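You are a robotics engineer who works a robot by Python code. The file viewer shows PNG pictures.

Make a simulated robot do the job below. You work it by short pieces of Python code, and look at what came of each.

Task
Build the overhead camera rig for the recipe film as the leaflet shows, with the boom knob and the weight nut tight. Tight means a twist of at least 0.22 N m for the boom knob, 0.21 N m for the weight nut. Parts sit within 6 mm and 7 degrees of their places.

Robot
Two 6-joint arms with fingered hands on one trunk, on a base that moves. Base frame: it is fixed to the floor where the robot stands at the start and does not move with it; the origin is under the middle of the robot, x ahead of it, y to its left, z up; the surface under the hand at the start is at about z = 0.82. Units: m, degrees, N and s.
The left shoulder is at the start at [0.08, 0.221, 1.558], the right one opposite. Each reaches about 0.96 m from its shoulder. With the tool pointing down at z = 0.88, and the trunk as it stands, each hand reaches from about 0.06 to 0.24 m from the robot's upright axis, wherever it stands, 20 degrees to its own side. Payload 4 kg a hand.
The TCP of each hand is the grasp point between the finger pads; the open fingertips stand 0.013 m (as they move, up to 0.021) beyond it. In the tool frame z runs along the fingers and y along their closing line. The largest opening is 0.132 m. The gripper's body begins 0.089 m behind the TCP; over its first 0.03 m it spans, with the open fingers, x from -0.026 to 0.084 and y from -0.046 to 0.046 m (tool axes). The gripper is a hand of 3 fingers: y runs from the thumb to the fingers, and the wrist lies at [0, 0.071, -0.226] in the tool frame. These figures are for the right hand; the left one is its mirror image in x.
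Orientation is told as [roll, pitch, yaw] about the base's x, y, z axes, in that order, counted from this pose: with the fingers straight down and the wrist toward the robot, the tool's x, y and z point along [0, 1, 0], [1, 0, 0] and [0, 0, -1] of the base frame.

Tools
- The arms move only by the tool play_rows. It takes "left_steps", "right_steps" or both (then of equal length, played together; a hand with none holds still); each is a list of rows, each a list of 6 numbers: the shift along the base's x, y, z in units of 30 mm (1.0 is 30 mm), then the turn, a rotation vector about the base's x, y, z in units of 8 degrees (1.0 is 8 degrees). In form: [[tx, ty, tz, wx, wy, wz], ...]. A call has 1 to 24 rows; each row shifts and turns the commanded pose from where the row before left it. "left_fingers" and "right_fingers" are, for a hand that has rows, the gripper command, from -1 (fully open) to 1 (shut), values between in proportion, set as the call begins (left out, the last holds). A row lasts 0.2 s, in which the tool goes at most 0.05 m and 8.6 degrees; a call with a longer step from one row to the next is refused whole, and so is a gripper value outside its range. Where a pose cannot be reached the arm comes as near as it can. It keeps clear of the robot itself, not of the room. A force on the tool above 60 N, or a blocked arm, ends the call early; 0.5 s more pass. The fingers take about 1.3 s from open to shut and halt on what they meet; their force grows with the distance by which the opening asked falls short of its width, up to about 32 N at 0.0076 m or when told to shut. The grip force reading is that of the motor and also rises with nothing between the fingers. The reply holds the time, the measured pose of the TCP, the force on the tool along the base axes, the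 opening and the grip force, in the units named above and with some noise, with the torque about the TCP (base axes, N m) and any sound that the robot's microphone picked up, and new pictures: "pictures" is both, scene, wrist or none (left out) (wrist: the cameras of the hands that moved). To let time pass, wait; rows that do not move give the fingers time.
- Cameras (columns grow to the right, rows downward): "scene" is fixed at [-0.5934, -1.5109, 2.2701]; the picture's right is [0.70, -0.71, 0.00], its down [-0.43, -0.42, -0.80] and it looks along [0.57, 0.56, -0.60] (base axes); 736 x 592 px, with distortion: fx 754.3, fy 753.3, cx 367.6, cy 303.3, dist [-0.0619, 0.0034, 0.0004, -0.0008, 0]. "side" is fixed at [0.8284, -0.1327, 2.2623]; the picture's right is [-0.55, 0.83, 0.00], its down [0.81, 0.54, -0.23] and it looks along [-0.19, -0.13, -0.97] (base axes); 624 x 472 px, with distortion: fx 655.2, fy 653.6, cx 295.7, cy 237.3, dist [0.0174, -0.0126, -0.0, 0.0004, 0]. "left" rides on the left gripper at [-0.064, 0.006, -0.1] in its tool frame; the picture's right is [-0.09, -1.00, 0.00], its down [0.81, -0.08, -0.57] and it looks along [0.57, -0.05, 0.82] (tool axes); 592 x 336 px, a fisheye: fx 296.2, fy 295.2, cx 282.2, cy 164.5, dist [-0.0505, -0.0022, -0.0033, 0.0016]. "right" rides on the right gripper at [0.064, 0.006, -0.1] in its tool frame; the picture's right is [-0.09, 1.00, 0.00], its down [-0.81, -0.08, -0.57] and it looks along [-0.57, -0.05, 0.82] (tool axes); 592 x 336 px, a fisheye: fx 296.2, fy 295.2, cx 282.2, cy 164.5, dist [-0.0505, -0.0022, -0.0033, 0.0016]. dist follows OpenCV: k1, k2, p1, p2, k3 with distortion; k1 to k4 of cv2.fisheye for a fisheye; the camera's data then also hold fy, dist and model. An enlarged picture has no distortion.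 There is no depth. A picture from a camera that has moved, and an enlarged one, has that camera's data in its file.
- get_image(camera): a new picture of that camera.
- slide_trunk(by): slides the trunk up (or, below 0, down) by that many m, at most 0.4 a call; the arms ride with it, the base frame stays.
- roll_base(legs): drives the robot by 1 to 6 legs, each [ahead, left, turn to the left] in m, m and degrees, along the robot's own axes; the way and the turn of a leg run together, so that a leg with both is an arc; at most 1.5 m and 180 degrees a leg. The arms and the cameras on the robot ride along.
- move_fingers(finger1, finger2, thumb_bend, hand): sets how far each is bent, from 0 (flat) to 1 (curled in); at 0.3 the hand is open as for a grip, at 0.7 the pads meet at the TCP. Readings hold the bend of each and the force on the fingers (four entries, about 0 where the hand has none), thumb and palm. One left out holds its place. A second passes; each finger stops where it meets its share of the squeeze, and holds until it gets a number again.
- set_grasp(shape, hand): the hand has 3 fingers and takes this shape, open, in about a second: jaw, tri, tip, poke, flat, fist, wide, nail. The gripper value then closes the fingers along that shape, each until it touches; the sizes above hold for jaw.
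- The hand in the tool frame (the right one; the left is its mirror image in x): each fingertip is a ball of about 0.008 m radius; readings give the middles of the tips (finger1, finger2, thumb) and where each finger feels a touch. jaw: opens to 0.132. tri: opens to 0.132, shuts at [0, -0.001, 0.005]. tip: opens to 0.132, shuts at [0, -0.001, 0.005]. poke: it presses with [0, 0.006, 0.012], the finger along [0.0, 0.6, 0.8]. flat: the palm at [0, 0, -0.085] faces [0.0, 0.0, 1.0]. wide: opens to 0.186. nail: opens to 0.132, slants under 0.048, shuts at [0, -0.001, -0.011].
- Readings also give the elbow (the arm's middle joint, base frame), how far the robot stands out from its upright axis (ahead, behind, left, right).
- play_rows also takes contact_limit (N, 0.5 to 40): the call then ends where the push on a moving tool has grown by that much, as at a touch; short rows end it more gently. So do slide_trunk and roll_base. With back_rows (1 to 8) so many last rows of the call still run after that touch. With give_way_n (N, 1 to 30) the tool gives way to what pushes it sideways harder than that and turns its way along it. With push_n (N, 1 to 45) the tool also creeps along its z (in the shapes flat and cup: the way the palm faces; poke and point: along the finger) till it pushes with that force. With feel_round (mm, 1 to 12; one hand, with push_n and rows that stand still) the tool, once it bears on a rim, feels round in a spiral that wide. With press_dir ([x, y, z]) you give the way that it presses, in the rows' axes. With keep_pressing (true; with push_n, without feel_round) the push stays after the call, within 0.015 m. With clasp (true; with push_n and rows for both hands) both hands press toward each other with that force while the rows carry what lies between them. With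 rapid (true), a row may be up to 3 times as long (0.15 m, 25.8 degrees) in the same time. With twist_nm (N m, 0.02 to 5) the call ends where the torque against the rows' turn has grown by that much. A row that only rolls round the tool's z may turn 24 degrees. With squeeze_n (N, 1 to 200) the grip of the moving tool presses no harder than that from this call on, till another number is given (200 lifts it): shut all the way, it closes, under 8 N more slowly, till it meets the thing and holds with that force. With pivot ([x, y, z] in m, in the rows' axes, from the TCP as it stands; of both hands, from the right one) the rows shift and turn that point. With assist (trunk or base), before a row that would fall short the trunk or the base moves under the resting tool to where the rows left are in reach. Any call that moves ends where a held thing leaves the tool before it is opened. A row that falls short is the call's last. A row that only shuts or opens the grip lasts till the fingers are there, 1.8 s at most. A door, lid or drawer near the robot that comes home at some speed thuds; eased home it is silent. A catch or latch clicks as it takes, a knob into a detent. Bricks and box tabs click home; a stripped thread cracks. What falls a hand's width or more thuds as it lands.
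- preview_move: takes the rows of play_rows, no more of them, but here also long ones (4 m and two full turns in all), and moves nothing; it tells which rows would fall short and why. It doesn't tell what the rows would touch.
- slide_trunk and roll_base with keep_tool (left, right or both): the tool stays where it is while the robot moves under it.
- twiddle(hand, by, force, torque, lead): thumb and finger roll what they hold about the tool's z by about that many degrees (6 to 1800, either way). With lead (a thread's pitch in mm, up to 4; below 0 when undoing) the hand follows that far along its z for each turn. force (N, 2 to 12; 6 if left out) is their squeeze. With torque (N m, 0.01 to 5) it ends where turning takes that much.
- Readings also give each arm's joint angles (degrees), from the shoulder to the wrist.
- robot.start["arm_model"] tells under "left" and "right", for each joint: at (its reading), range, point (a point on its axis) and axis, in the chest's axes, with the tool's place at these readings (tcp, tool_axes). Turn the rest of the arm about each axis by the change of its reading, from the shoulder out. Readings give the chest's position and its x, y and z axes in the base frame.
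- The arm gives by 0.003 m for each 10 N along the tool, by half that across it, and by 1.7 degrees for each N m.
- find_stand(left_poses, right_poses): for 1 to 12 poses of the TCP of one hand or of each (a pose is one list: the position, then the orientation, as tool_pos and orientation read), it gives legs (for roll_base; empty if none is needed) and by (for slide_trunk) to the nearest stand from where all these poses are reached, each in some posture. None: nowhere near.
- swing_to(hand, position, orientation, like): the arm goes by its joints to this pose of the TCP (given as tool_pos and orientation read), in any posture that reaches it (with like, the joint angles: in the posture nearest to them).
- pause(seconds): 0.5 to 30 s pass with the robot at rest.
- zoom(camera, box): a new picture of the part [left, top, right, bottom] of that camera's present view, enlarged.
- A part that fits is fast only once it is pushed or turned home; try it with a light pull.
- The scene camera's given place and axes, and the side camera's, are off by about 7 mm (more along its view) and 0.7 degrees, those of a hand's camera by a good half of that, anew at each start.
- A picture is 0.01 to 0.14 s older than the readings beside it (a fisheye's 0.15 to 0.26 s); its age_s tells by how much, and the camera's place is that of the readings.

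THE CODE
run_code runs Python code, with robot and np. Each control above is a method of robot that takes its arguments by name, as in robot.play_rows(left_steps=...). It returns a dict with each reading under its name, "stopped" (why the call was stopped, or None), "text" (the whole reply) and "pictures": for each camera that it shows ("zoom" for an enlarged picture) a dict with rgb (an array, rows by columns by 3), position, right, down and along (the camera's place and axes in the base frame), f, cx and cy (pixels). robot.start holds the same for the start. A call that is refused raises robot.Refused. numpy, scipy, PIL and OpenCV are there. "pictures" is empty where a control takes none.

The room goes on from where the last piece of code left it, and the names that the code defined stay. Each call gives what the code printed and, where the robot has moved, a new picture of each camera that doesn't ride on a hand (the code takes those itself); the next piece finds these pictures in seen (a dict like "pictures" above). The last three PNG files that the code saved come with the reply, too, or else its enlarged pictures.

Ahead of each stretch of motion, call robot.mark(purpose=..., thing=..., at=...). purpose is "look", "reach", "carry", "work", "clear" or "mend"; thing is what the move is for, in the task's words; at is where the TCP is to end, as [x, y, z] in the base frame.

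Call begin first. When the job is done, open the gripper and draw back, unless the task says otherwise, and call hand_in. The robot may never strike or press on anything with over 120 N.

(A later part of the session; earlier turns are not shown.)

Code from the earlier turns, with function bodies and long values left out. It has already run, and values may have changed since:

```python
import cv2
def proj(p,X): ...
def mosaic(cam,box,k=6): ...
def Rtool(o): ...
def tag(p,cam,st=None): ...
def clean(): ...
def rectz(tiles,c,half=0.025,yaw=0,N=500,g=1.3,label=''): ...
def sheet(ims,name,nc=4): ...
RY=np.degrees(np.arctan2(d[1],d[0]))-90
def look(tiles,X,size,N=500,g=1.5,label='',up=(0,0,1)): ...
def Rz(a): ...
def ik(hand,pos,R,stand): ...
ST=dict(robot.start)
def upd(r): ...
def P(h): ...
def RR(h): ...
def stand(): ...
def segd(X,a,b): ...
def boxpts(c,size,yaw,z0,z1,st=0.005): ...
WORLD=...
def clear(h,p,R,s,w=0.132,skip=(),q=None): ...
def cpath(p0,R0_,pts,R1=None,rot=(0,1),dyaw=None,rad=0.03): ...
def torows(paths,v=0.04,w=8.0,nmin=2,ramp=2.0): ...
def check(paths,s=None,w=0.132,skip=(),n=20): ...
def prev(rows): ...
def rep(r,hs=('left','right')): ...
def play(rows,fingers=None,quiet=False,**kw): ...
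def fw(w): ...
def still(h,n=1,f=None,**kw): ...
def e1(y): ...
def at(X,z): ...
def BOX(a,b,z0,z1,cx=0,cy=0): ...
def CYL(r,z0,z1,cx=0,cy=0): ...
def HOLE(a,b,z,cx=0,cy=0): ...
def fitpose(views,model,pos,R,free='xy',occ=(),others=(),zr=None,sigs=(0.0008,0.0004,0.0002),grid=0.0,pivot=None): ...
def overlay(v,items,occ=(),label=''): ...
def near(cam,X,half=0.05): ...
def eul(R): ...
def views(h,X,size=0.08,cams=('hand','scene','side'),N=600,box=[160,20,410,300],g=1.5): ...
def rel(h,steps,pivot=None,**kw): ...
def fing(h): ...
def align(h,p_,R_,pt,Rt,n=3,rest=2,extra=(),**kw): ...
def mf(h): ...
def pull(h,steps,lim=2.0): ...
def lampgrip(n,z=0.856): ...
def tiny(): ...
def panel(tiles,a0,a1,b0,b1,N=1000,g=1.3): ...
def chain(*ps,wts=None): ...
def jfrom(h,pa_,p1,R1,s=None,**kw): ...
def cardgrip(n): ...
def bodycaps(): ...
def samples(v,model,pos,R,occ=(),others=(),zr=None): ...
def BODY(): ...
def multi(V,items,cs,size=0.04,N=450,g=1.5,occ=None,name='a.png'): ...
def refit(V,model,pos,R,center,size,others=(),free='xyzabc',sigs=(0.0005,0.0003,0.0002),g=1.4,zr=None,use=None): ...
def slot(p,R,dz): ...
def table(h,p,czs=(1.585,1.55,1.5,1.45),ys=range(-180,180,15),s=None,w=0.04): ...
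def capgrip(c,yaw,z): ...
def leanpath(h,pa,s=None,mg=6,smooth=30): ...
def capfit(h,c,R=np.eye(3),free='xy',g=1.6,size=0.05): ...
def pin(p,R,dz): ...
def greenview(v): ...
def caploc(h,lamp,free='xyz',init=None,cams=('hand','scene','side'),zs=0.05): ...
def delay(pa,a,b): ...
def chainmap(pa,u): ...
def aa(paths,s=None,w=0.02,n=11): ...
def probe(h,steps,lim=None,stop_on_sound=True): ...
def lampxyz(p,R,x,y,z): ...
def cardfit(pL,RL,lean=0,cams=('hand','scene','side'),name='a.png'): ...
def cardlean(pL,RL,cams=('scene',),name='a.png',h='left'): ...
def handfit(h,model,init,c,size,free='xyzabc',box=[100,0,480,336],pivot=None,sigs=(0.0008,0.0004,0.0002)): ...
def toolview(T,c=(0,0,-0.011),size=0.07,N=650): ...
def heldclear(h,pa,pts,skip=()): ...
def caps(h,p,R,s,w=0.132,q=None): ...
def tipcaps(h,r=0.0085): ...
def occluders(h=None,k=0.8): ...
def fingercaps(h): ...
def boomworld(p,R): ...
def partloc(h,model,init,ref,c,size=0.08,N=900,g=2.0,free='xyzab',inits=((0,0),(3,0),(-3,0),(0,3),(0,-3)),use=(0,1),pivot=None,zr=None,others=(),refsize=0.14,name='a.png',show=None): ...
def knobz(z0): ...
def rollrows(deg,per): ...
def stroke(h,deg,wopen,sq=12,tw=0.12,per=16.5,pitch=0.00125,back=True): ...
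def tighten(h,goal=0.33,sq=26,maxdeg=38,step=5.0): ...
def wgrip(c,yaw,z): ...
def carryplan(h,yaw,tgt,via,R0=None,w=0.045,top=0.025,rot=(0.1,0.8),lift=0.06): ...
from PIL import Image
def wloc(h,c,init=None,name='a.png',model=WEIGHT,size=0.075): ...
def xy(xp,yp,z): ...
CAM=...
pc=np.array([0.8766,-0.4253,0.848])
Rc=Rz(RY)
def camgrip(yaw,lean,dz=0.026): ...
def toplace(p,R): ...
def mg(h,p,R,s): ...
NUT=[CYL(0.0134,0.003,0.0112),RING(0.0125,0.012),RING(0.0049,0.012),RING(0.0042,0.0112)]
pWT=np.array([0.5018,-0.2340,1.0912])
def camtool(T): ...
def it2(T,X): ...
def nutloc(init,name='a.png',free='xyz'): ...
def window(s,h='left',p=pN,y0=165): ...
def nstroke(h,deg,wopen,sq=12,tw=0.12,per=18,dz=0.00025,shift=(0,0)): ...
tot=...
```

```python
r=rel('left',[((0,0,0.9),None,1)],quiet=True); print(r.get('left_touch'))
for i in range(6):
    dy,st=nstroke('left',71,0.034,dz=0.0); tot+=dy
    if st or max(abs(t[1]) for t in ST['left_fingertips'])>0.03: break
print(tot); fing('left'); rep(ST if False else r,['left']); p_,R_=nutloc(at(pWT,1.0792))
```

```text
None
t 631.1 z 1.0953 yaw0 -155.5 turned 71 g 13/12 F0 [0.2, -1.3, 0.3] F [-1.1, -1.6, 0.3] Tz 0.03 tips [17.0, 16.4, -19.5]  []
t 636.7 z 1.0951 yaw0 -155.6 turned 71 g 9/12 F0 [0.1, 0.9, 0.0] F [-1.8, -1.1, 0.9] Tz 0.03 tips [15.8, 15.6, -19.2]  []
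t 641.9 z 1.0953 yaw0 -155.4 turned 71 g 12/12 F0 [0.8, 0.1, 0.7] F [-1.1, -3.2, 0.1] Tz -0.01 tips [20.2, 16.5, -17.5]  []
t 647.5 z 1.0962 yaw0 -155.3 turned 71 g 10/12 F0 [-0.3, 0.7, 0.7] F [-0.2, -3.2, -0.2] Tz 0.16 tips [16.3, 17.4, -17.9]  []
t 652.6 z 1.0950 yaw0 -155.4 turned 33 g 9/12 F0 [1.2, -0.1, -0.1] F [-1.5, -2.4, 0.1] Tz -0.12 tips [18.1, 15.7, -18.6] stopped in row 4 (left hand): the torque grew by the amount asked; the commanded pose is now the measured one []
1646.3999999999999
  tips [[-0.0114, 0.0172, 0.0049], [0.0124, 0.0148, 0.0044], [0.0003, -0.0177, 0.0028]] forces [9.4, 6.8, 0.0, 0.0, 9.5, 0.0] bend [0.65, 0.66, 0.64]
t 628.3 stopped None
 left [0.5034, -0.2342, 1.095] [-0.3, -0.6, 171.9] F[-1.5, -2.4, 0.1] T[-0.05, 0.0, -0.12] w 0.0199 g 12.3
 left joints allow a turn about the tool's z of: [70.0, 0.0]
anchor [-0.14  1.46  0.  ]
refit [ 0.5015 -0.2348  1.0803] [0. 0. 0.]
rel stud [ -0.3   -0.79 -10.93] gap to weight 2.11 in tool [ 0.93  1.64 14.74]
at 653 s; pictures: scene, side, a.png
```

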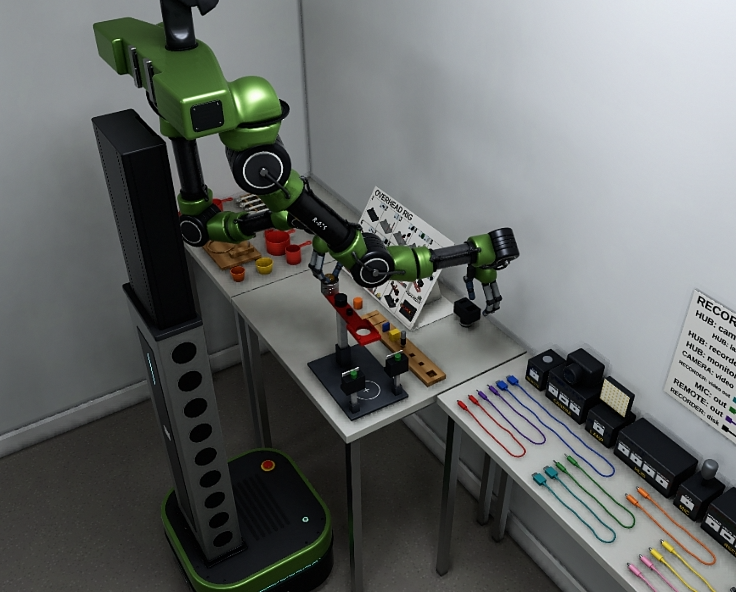

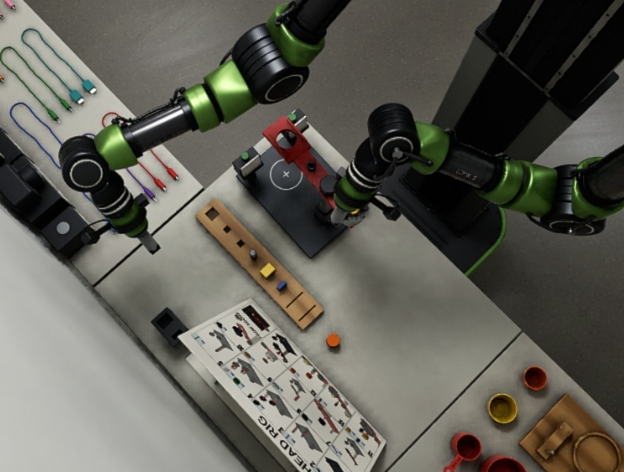

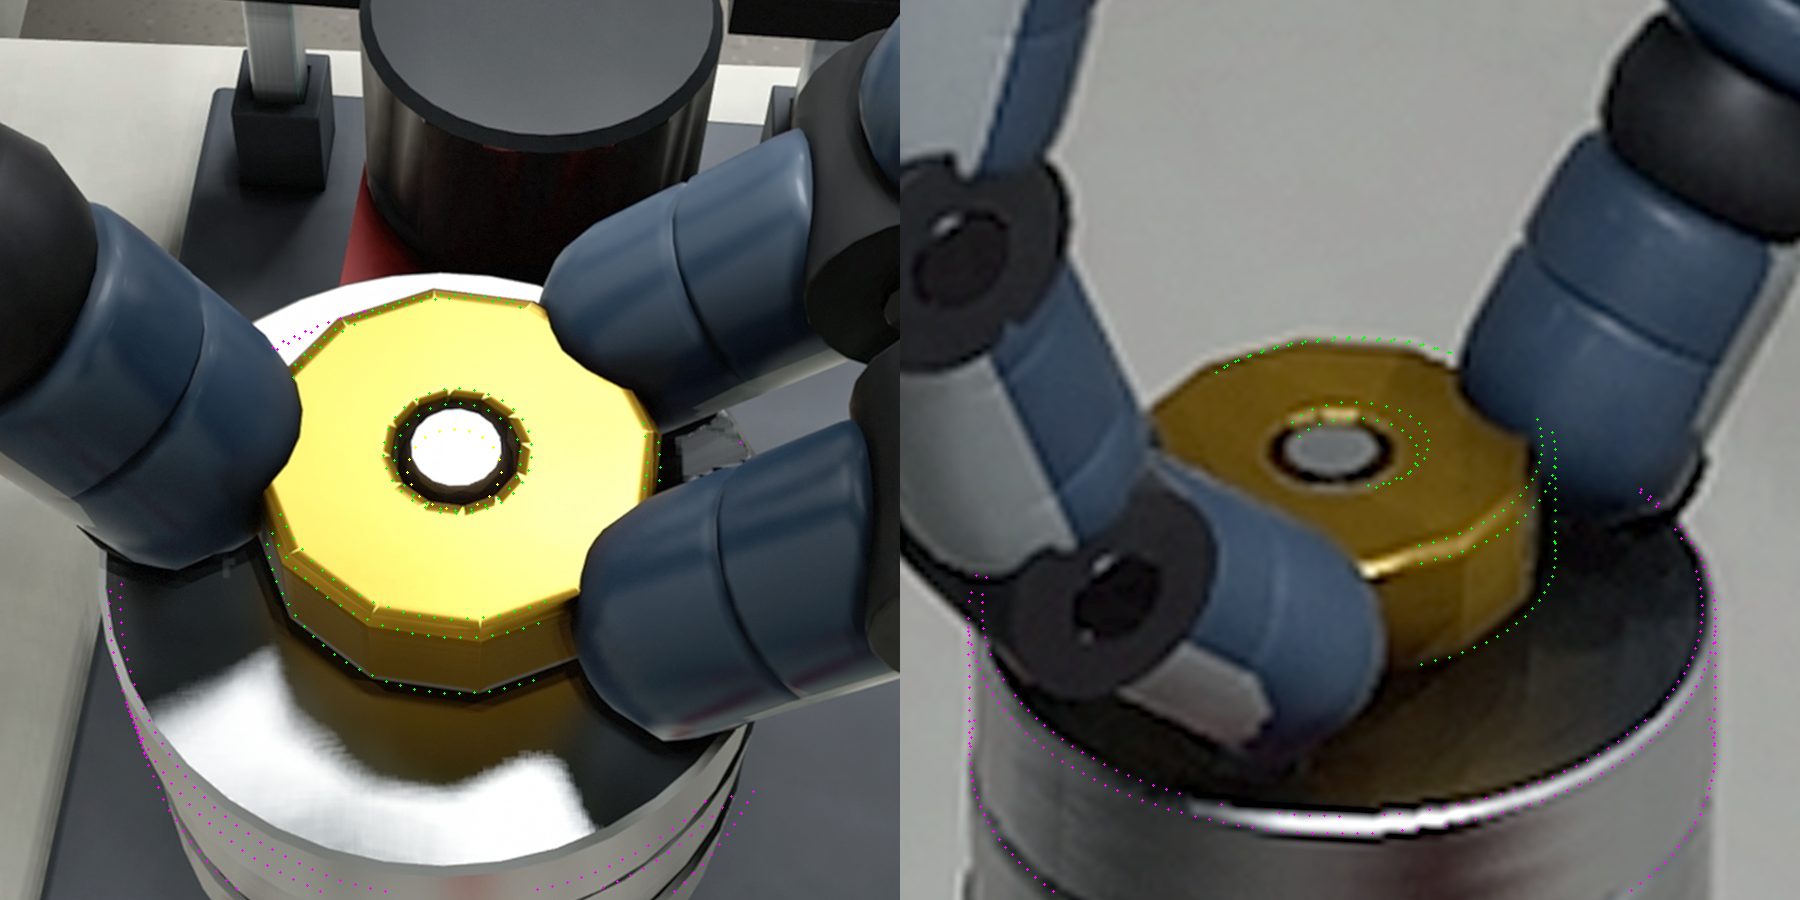

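```python
T=tighten('left',goal=0.30,sq=24,maxdeg=30,step=4.0); fing('left'); print(ST['left_touch'])
```

```text
turn 4.0 yaw 168.3 T [-0.03, 0.01, 0.05] F [ 0.65 -2.34  0.21] g 23.9  []
turn 8.0 yaw 164.8 T [0.01, 0.0, 0.17] F [ 1.68 -2.62  0.5 ] g 24.6  []
turn 10.0 yaw 162.9 T [-0.03, 0.02, 0.27] F [ 0.13 -3.5   0.4 ] g 24.5  []
turn 12.0 yaw 161.0 T [-0.02, 0.0, 0.32] F [-0.48 -3.01  0.22] g 24.0  []
  tips [[-0.0122, 0.0176, 0.004], [0.0124, 0.014, 0.0044], [-0.0003, -0.0173, 0.0032]] forces [11.8, 18.3, 0.0, 0.0, 22.5, 0.0] bend [0.65, 0.67, 0.64]
[[-0.0083, 0.013, 0.004], [0.0081, 0.0103, 0.0044], [0.0016, -0.0114, 0.003]]
at 657 s; pictures: scene, side
```

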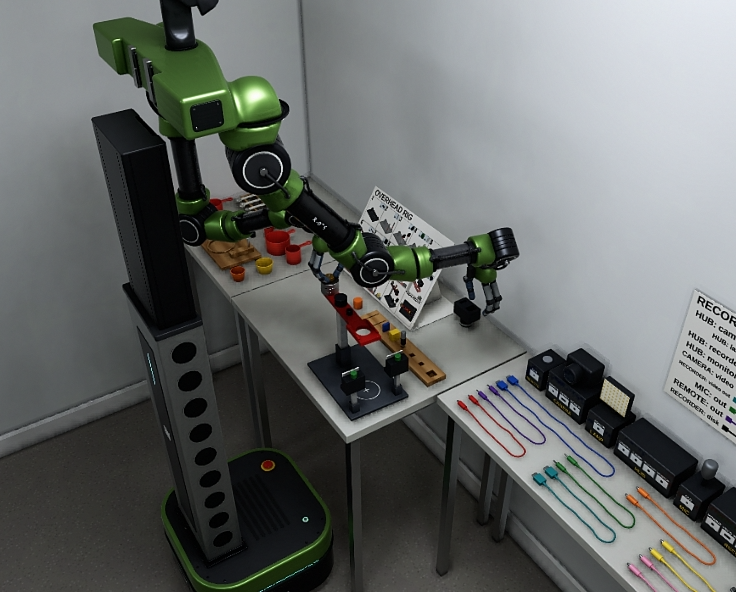

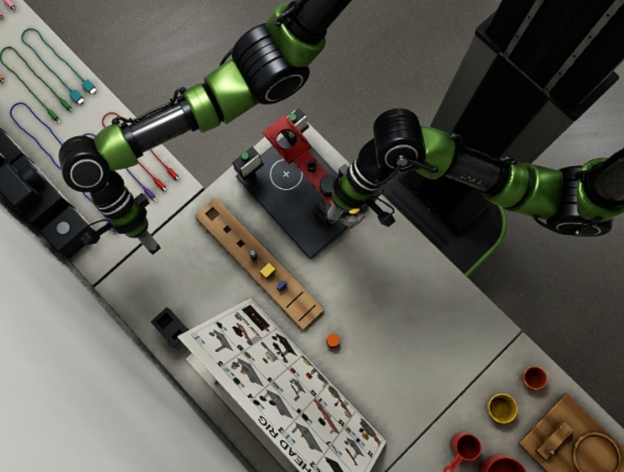

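```python
Tl=mosaic('side',[175,295,390,472]); [tag(t,'side') for t in Tl]; clean()
a=panel(Tl,0.0,1.0,0.0,0.42,N=600); print(a.shape)
Image.fromarray(a).save('a.png')
cy=np.array([0.662,-0.325,0.85])
Tn=[near(c,cy,0.09) for c in('scene','side')]
sheet([look(t,cy,0.17,950,1.5)['rgb'] for t in Tn],'b.png',2)
```

```text
(600, 1975, 3)
at 657 s; pictures: a.png, b.png
```

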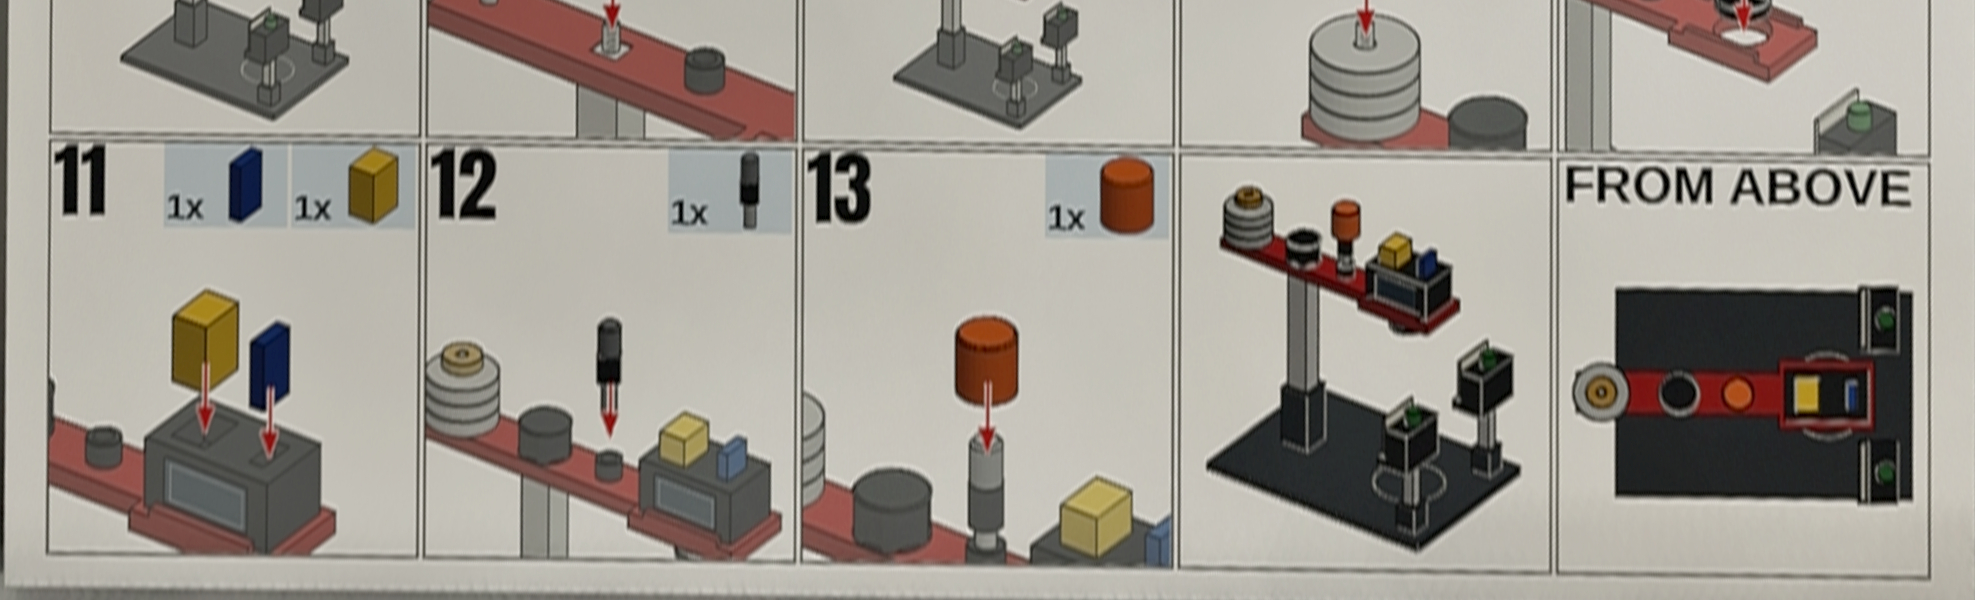

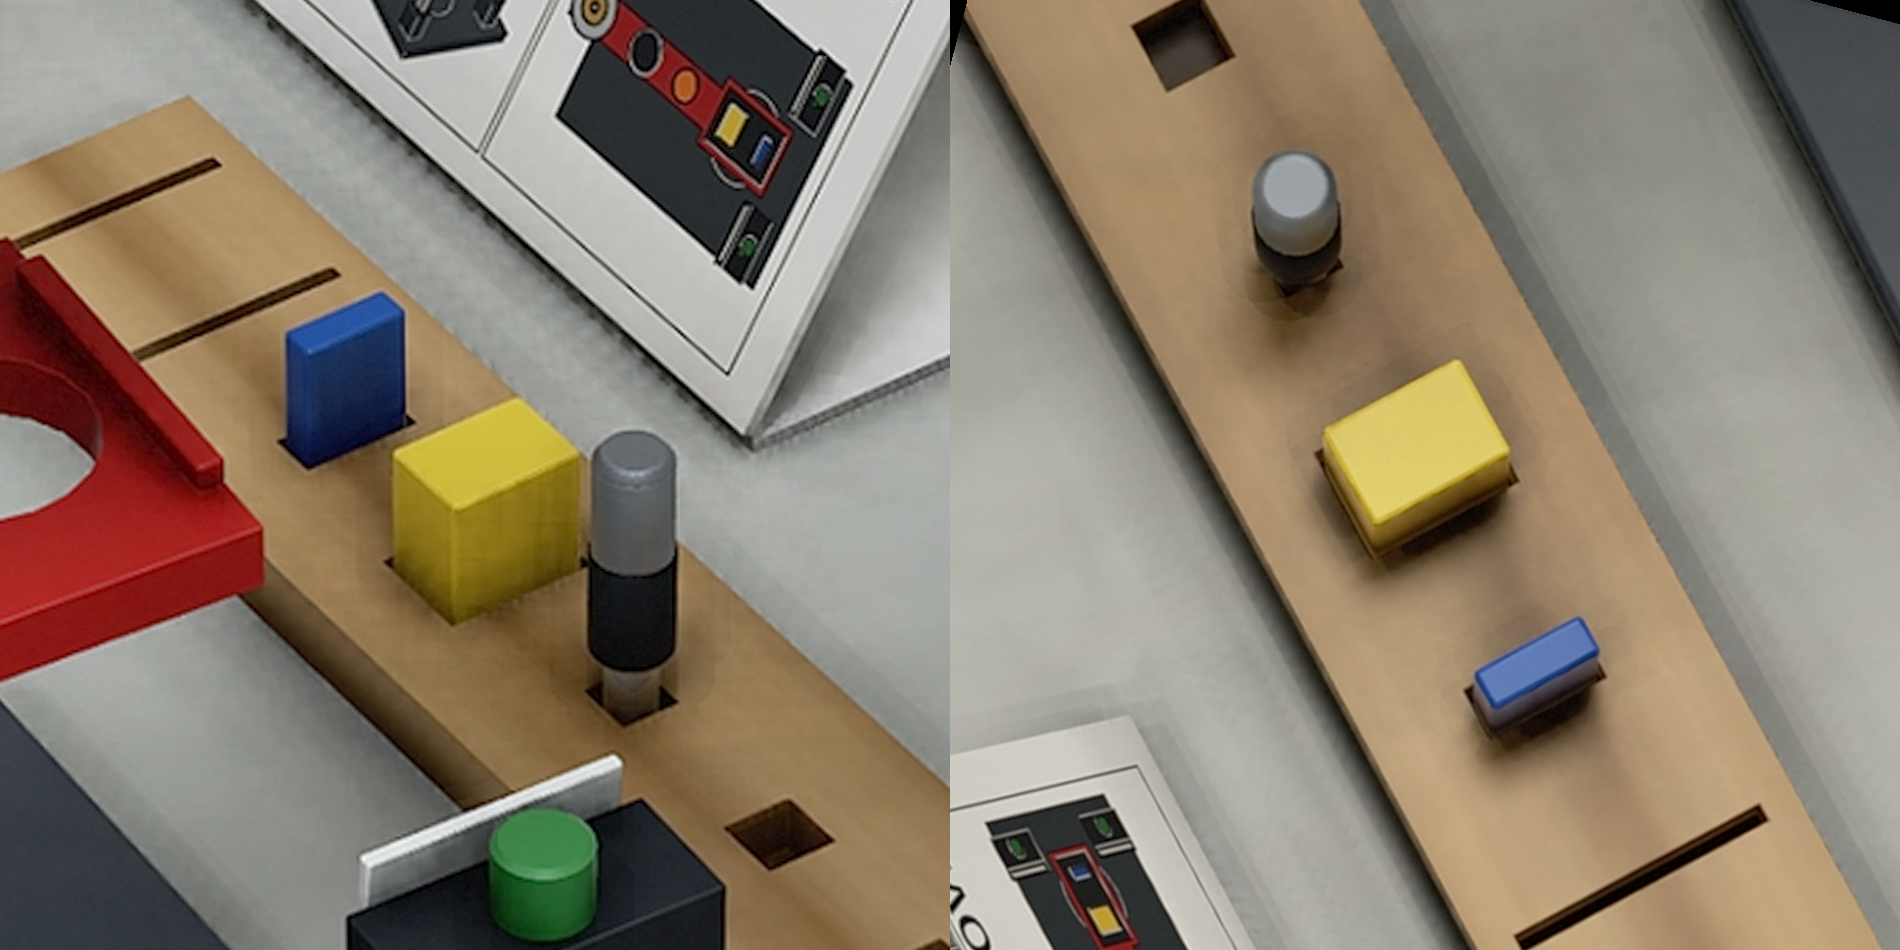

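```python
s0=stand(); b0=np.array(s0[:2]); print(s0, np.array([*b0,0])@Rz(RY))
gs=robot.get_image(camera='scene')['pictures']['scene']; gd=robot.get_image(camera='side')['pictures']['side']
ims=[]
for cam,g in(('scene',gs),('side',gd)):
    T=mosaic(cam,[60,250,400,592] if cam=='scene' else [340,0,624,300]); [tag(t,cam) for t in T]; clean()
    v=look(T,np.array([b0[0],b0[1],0.6]),1.1,950,2.0); im=v['rgb']
    for z in(0.32,0.82):
        for dx,col in((0,(255,0,0)),(0.1,(0,255,0)),(-0.1,(0,128,255))):
            pts=np.array([np.array([*b0,z])+dx*e1(s0[2])+dy*e1(s0[2]+90) for dy in(-0.1,0,0.1)]); uv=proj(v,pts)
            cv2.polylines(im,[np.round(uv).astype(np.int32)],False,col,1)
            for u in uv: cv2.circle(im,tuple(np.round(u).astype(int).tolist()),3,col,-1)
    ims.append(im)
sheet(ims,'a.png',2)
```

```text
(np.float64(0.1868278221239842), np.float64(-0.11724991188507757), np.float64(-12.362875757385297), 1.5847) [ 0.20738811 -0.07511558  0.        ]
at 657 s; pictures: a.png
```

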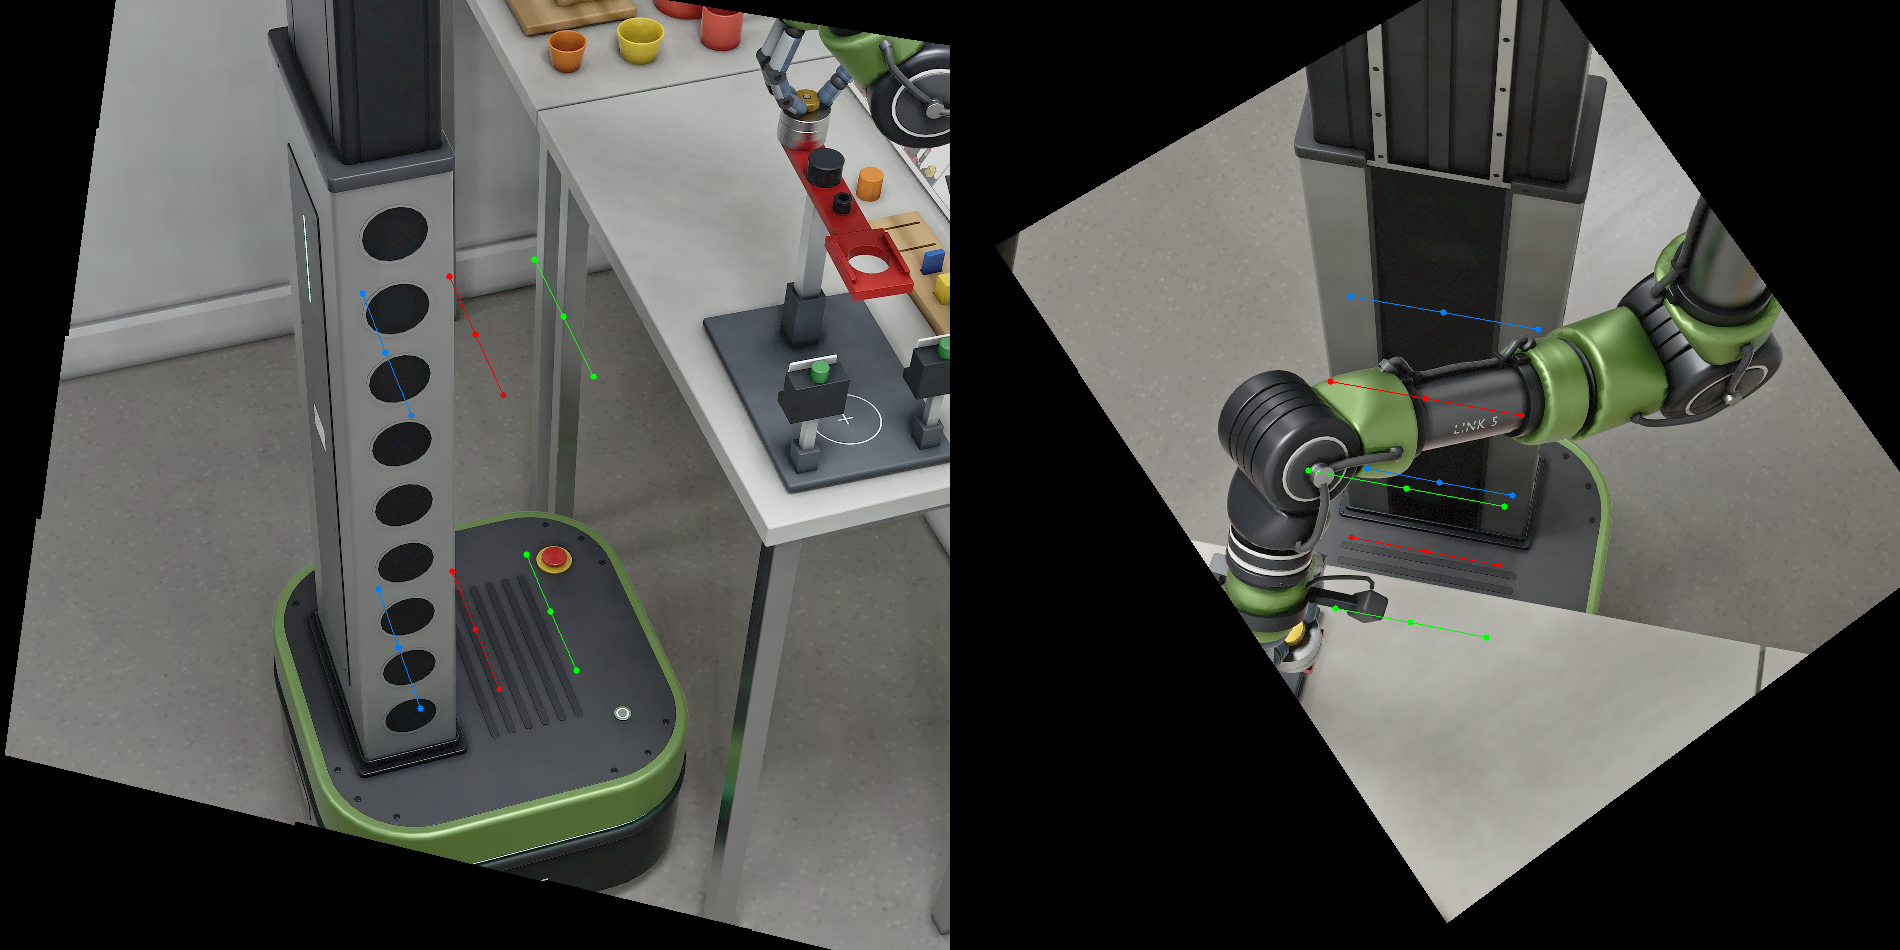

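```python
WORLD['wts']=np.vstack([WORLD['wts'],np.array([[pWT[0]+0.014*np.cos(a),pWT[1]+0.014*np.sin(a),1.092] for a in np.linspace(0,6.28,12)])])
WORLD['cam']=boxpts(pc[:2],(0.044,0.072),RY,0.848,0.888,0.004)
for dx in(0.10,0.13,0.16):
  s1=(*(b0+dx*e1(s0[2])[:2]),s0[2],1.585)
  for lean in(10,14,18):
    p,R=camgrip(-102.2,lean); q,m,D=ik('right',p,R,s1)
    if q is None: print(dx,lean,None); continue
    cl=lambda k:min((round(float(segd(WORLD[k],a,b).min()-r),3),nm) for nm,a,b,r in caps('right',p,R,s1,0.088,q))
    print(dx,lean,round(m),round(D,3),[(k,cl(k)) for k in('wall','leaf','boom','knob')])
def rob(s,x,y,z): return np.array([s[0],s[1],z])+Rz(s[2])@np.array([x,y,0])
for x,y,z in((0.40,0.33,1.17),(0.42,0.33,1.2),(0.45,0.35,1.18),(0.40,0.40,1.18)):
    print((x,y,z),[round(ik('left',rob(s0,x,y,z),Rtool([0,0,s0[2]+yw]),s0)[1]) for yw in(-160,-150,-140,-130,-120,-110)])
```

```text
0.1 10 5 0.711 [('wall', (0.019, 'cam')), ('leaf', (0.031, 'palm')), ('boom', (0.153, 'fore')), ('knob', (0.161, 'fore'))]
0.1 14 10 0.702 [('wall', (0.027, 'cam')), ('leaf', (0.027, 'palm')), ('boom', (0.129, 'fore')), ('knob', (0.14, 'fore'))]
0.1 18 14 0.694 [('wall', (0.036, 'cam')), ('leaf', (0.023, 'palm')), ('boom', (0.11, 'fore')), ('knob', (0.123, 'fore'))]
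0.13 10 16 0.689 [('wall', (0.019, 'cam')), ('leaf', (0.031, 'palm')), ('boom', (0.129, 'fore')), ('knob', (0.139, 'fore'))]
0.13 14 20 0.68 [('wall', (0.027, 'cam')), ('leaf', (0.027, 'palm')), ('boom', (0.111, 'fore')), ('knob', (0.124, 'fore'))]
0.13 18 24 0.673 [('wall', (0.036, 'cam')), ('leaf', (0.023, 'palm')), ('boom', (0.096, 'fore')), ('knob', (0.11, 'fore'))]
0.16 10 26 0.668 [('wall', (0.019, 'cam')), ('leaf', (0.031, 'palm')), ('boom', (0.114, 'fore')), ('knob', (0.125, 'fore'))]
0.16 14 31 0.66 [('wall', (0.027, 'cam')), ('leaf', (0.027, 'palm')), ('boom', (0.1, 'fore')), ('knob', (0.113, 'fore'))]
0.16 18 34 0.653 [('wall', (0.036, 'cam')), ('leaf', (0.023, 'palm')), ('boom', (0.087, 'fore')), ('knob', (0.102, 'fore'))]
(0.4, 0.33, 1.17) [-7, 3, 10, 11, 12, 10]
(0.42, 0.33, 1.2) [-6, 3, 10, 11, 10, 6]
(0.45, 0.35, 1.18) [-7, 2, 11, 18, 15, 11]
(0.4, 0.4, 1.18) [0, -7, 2, 11, 14, 14]
at 657 s; pictures: none, as the robot has not moved
```

```python
gC,RgC=camgrip(-102.2,12); DX=0.13
hovC=gC+[0,0,0.055]-0.045*e1(RY+90)-0.005*e1(RY)
preR=hovC-DX*e1(s0[2]); restL=rob(s0,0.45,0.35,1.18); RrestL=Rtool([0,0,s0[2]-128])
paL=cpath(P('left'),RR('left'),[P('left')+[0,0,0.045],restL],RrestL,rot=(0.1,0.9),rad=[0.025])
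paR=cpath(P('right'),RR('right'),[preR],RgC)
check({'left':paL,'right':paR},w=0.088); print(min(clear('left',*paL[i],stand(),0.036) for i in range(20,201,10)))
for d in np.linspace(0,DX+0.015,6):
    s1=(*(b0+d*e1(s0[2])[:2]),s0[2],1.585); print(round(d,3),clear('right',preR+d*e1(s0[2]),RgC,s1,0.088),clear('left',restL+d*e1(s0[2]),RrestL,s1,0.04))
rows=torows({'left':paL,'right':paR},0.04,8); prev(rows)
```

```text
left clear (0.019, 'tip', 'wts', 0) margin 10.3 Dmax 0.416 zmin 1.095 maxjump 4.0 end [  13.    2.  129.  -24.  -97. -151.]
right clear (0.054, 'tip', 'leaf', 200) margin 17.8 Dmax 0.666 zmin 0.934 maxjump 1.0 end [  6.  17.  65.  42. -79.  73.]
arm-arm 0.11
(0.032, 'tip', 'wts')
0.0 (0.054, 'tip', 'leaf') (0.261, 'tip', 'leaf')
0.029 (0.046, 'tip', 'leaf') (0.236, 'tip', 'leaf')
0.058 (0.038, 'finger', 'leaf') (0.211, 'tip', 'leaf')
0.087 (0.038, 'finger', 'leaf') (0.186, 'tip', 'leaf')
0.116 (0.032, 'tip', 'cam') (0.162, 'tip', 'leaf')
0.145 (0.013, 'cam', 'wall') (0.139, 'tip', 'leaf')
14 rows; every row is in reach
left fingertips at the last pose, as now bent (base frame): [[0.679, 0.128, 1.176], [0.697, 0.111, 1.176], [0.713, 0.14, 1.177]]
right fingertips at the last pose, as now bent (base frame): [[0.739, -0.477, 0.932], [0.716, -0.472, 0.927], [0.743, -0.402, 0.93]]
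at 657 s; pictures: scene, side
```

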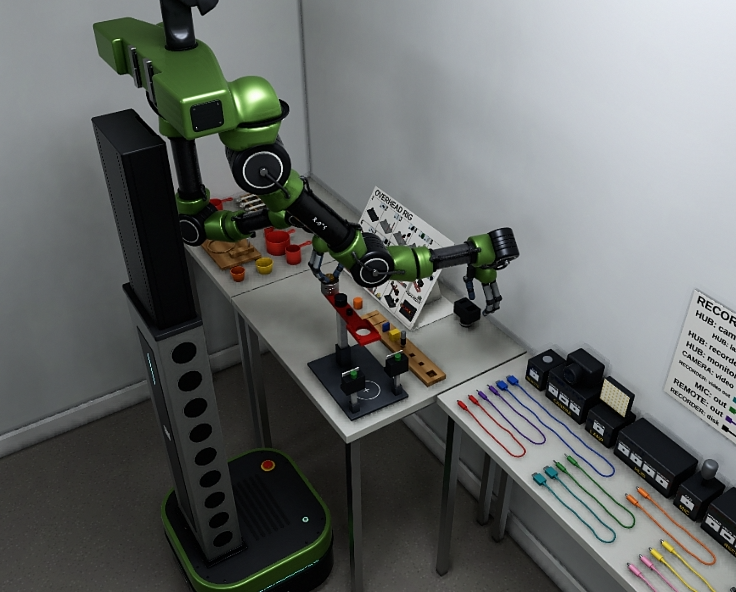

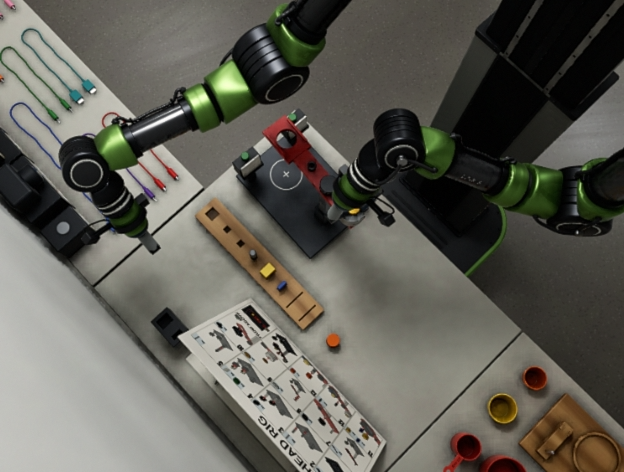

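```python
robot.mark(purpose='clear',thing='weight nut',at=restL.tolist())
r=still('left',3,f=fw(0.04),quiet=True); print(ST['left_grip_width'],ST['left_grip_force'],ST['left_ft_torque'])
preR=preR-0.012*e1(RY)
paL=cpath(P('left'),RR('left'),[P('left')+[0,0,0.045],restL],RrestL,rot=(0.1,0.9),rad=[0.025])
paR=cpath(P('right'),RR('right'),[preR],RgC)
rows=torows({'left':paL,'right':paR},0.04,8)
r=play(rows,fingers={'right':fw(0.088)})
W=views('left',pWT,0.1,('scene','side'),1000)
pn2,_=fitpose(W,NUT,at(pWT,1.079),np.eye(3),'xyz',[],sigs=(0.0005,0.0003,0.0002)); print('nut',pn2)
multi(W,[(NUT,pn2,np.eye(3))],[pWT-[0,0,0.02]],0.09,900,1.5)
```

```text
0.0398 0.1 [0.01, -0.01, 0.02]
t 662.6 stopped None
 left [0.7025, 0.1272, 1.1786] [0.0, 0.2, -140.4] F[-1.1, -0.2, 0.1] T[-0.02, 0.02, -0.06] w 0.0398 g 0.1
 right [0.7219, -0.4357, 0.9338] [12.1, 0.0, -102.3] F[-0.7, 0.5, 0.5] T[0.0, -0.06, -0.03] w 0.0864 g 0.1
 left joints allow a turn about the tool's z of: [20.0, -40.0] | right joints allow a turn about the tool's z of: [80.0, -270.0]
nut [ 0.5013855  -0.23350856  1.08000917]
at 663 s; pictures: scene, side, a.png
```

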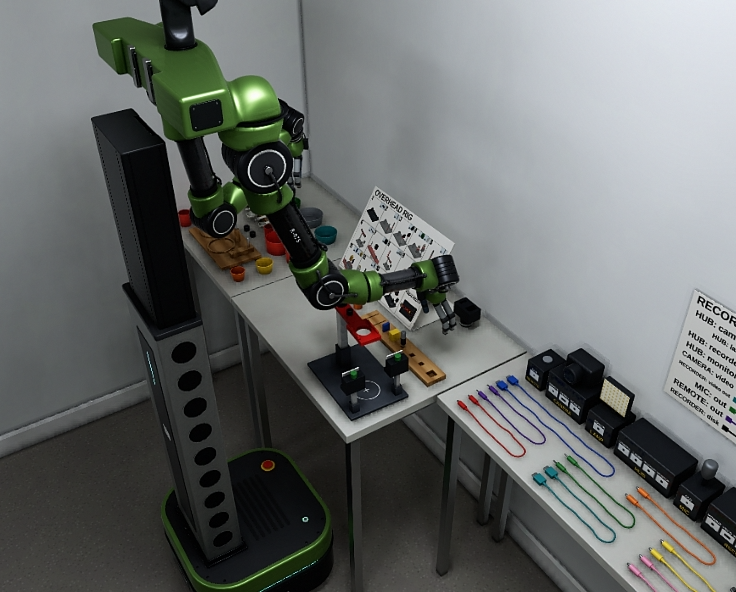

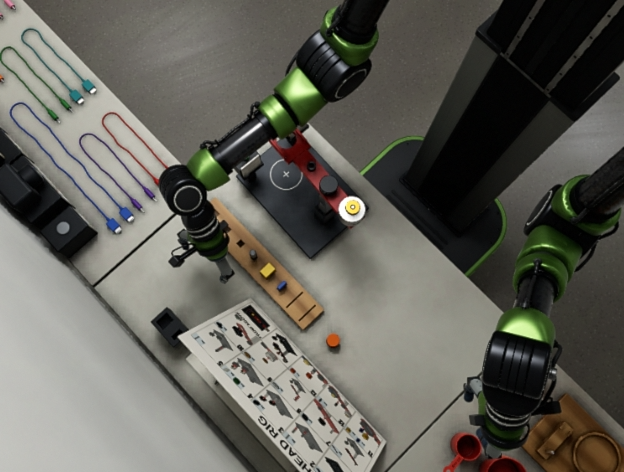

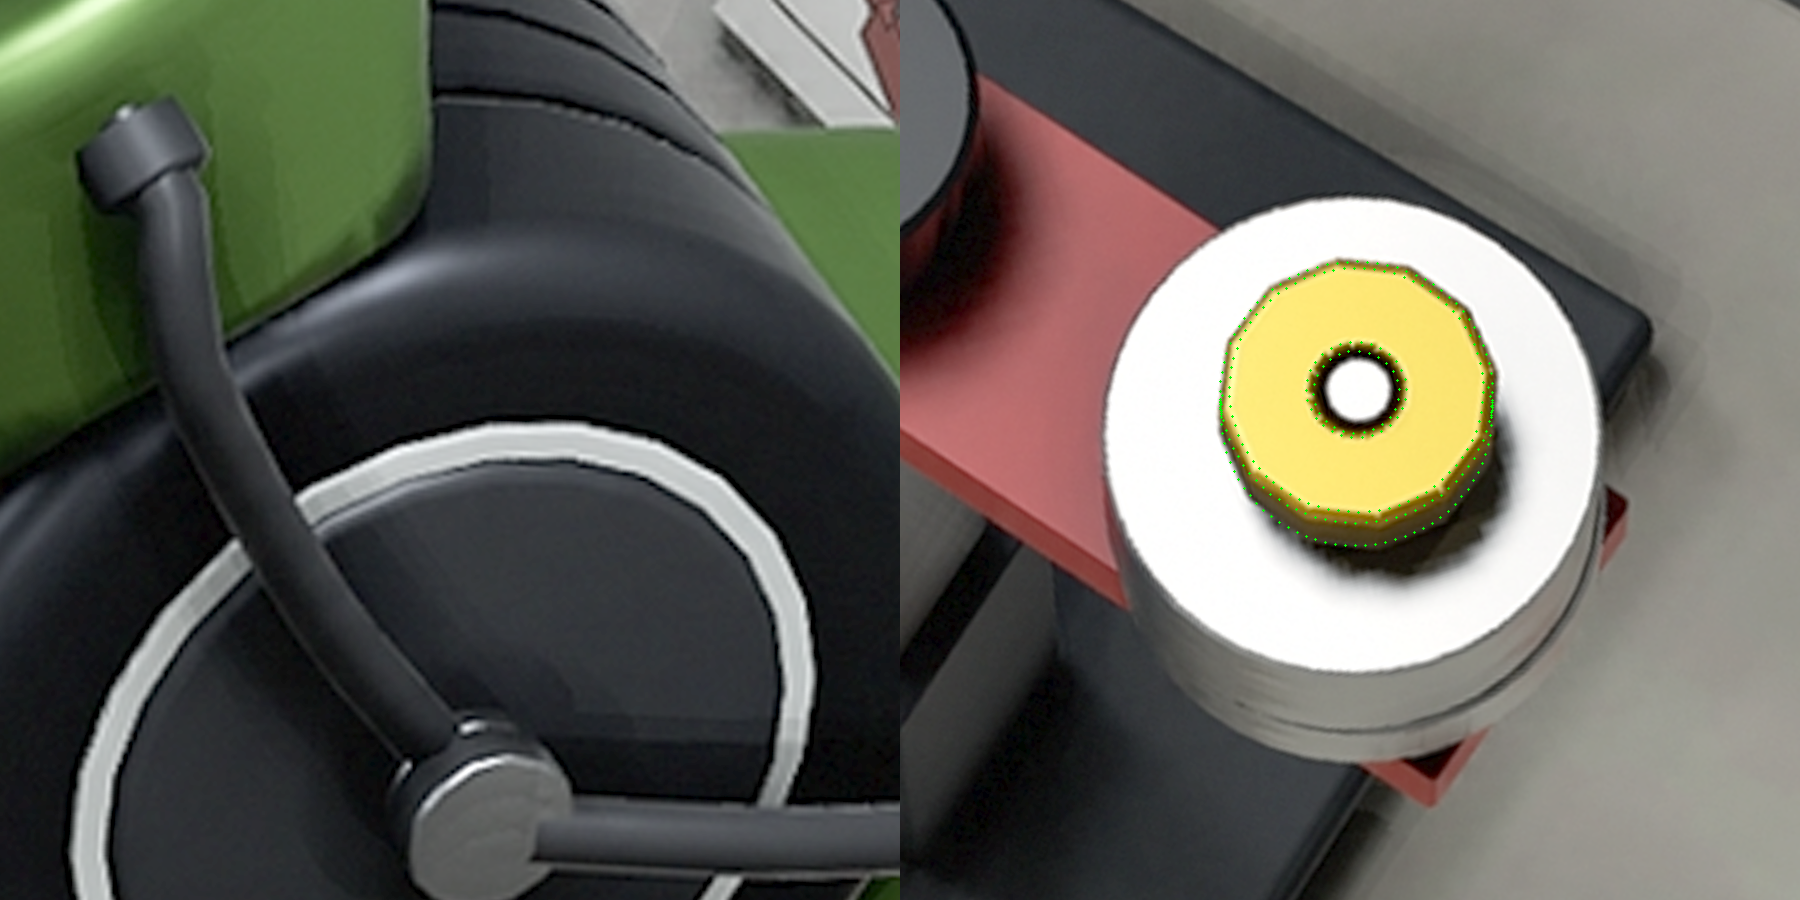

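```python
robot.mark(purpose='reach',thing='camera',at=gC.tolist())
r=upd(robot.roll_base(legs=[[DX,0,0]])); rep(r); print(stand())
s1=stand(); hov2=gC+[0,0,0.036]
pa=cpath(P('right'),RR('right'),[hov2],RgC)
print([clear('right',*pa[i],s1,0.088) for i in range(0,201,40)]); check({'right':pa},w=0.088)
V=views('right',pc+[0,0,0.03],0.16,('hand','scene'),950,box=[40,0,540,336],g=2.2)
sheet([overlay(v,[(CAM,pc,Rc)],occluders()) for v in V],'a.png',2)
```

```text
t 665.0 stopped None
 left [0.8307, 0.099, 1.1792] [0.0, 0.2, -140.4] F[0.5, -1.2, -0.4] T[0.02, -0.02, 0.0] w 0.0398 g 0.0
 right [0.8496, -0.4642, 0.9326] [12.2, 0.0, -102.3] F[0.7, -0.4, -0.7] T[0.04, -0.02, 0.01] w 0.0864 g 0.0
(np.float64(0.3152278221239842), np.float64(-0.14274991188507757), np.float64(-12.362875757385297), 1.5848)
[(0.031, 'tip', 'cam'), (0.027, 'tip', 'cam'), (0.024, 'tip', 'cam'), (0.02, 'tip', 'cam'), (0.018, 'tip', 'cam'), (0.016, 'tip', 'cam')]
right clear (0.016, 'tip', 'cam', 200) margin 31.0 Dmax 0.659 zmin 0.915 maxjump 0.0 end [  1.  18.  60.  42. -73.  74.]
arm-arm 0.322
at 665 s; pictures: scene, side, a.png
```

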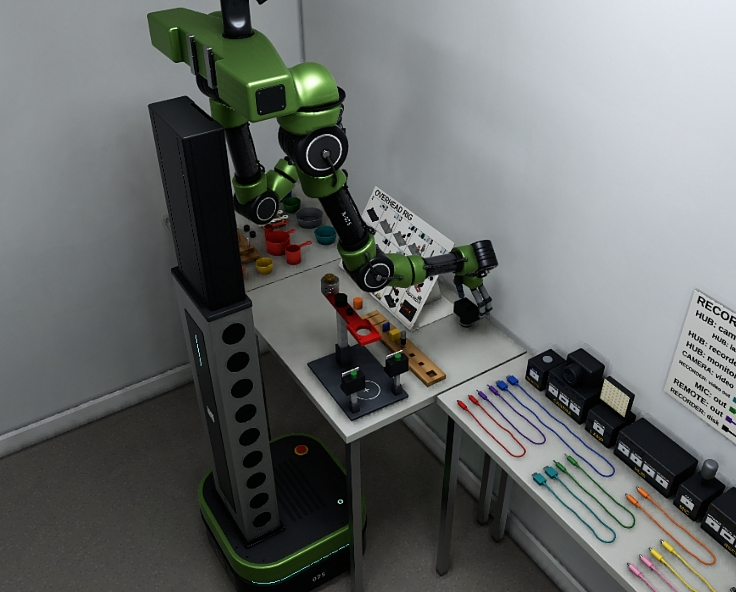

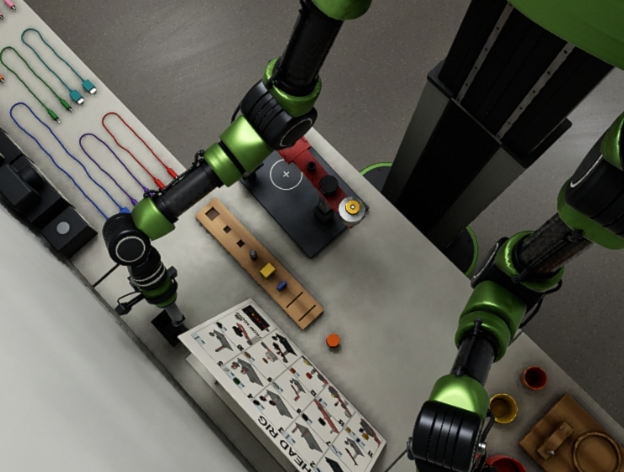

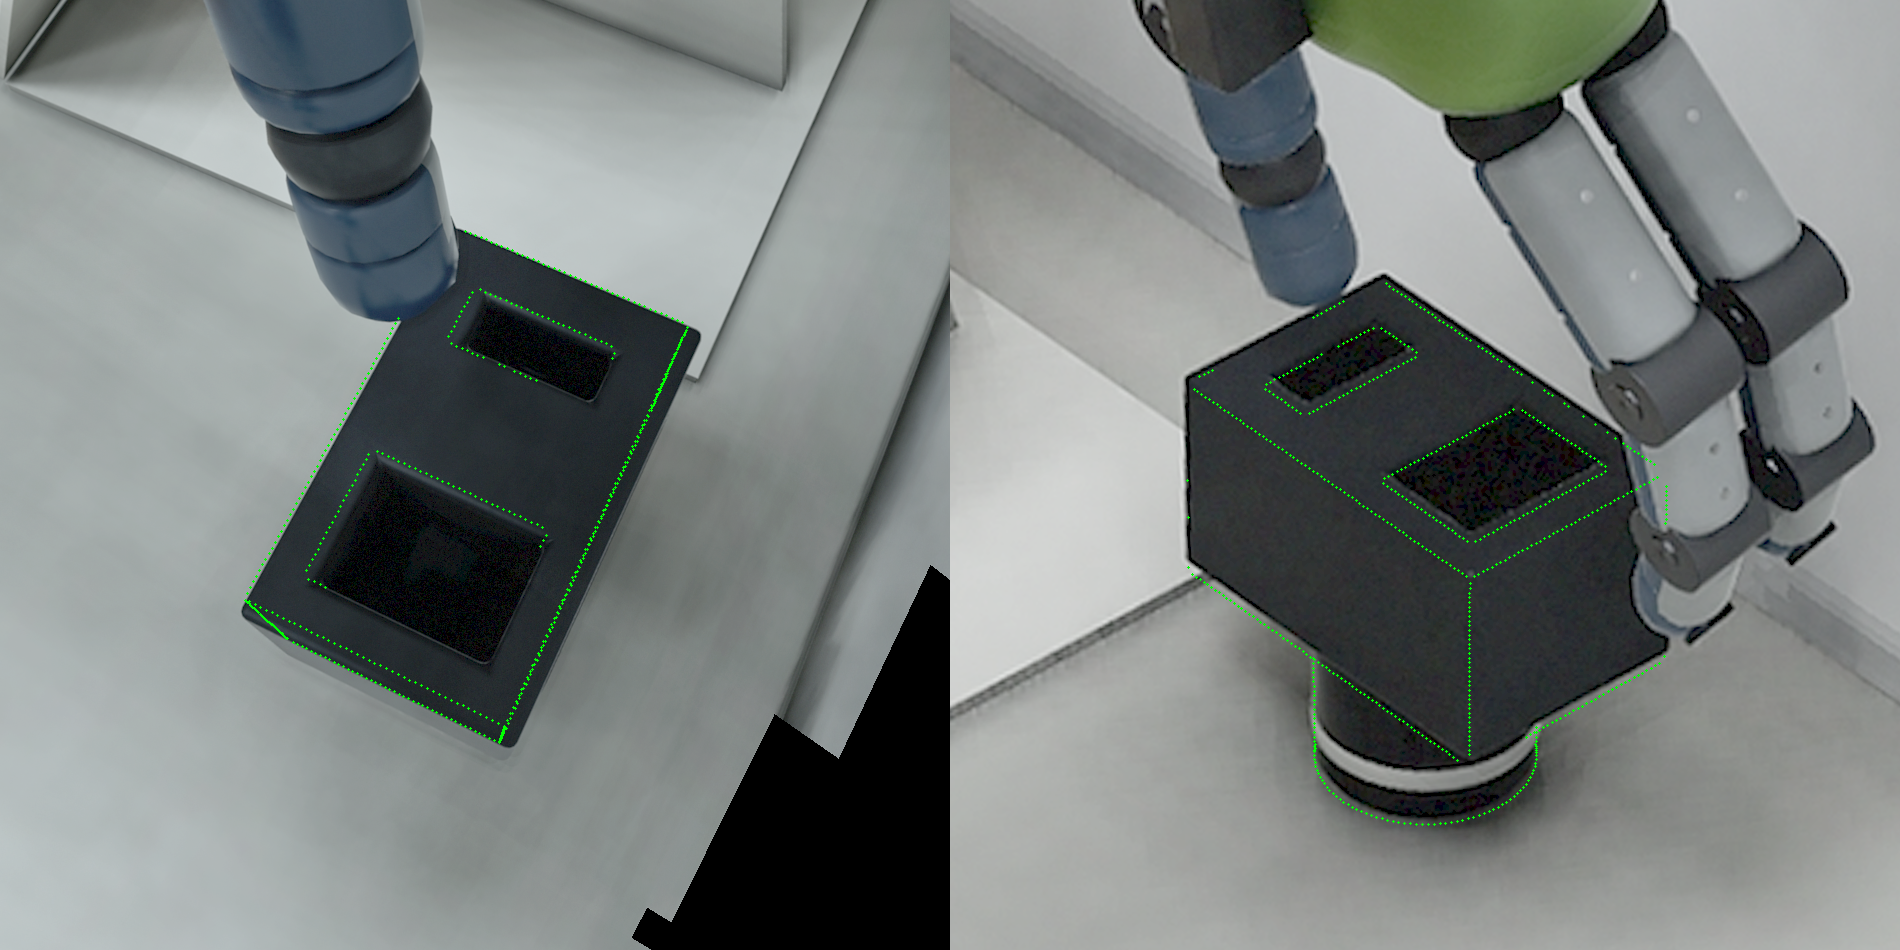

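```python
V=views('right',pc+[0,0,0.03],0.13,('hand','scene'),1000,box=[40,0,540,336],g=2.4); oc=tipcaps('right',0.012)
CAM=[BOX(0.044,0.072,0.0,0.040),HOLE(0.030,0.022,0.040,0,-0.0175),HOLE(0.024,0.009,0.040,0,0.0215),CYL(0.019,-0.030,-0.001)]
p1,R1=fitpose(V,CAM,pc+[0.001,-0.001,0.001],Rc,'xyzc',oc,sigs=(0.001,0.0005,0.0003),grid=0.002); print(p1,eul(R1))
p2,R2=fitpose(V[:1],CAM,p1,R1,'xyc',oc,sigs=(0.0005,0.0003)); print(p2,eul(R2))
sheet([overlay(V[0],[(CAM,p2,R2)],oc),rectz(V[0].T,p2+[0,0,0.04],0.05,RY,1000,2.6,'top')],'a.png',2)
```

```text
[ 0.87928069 -0.42602166  0.84823425] [  0.    0.  -12.4]
[ 0.87928316 -0.42607593  0.84823425] [  0.    0.  -12.4]
at 665 s; pictures: a.png
```

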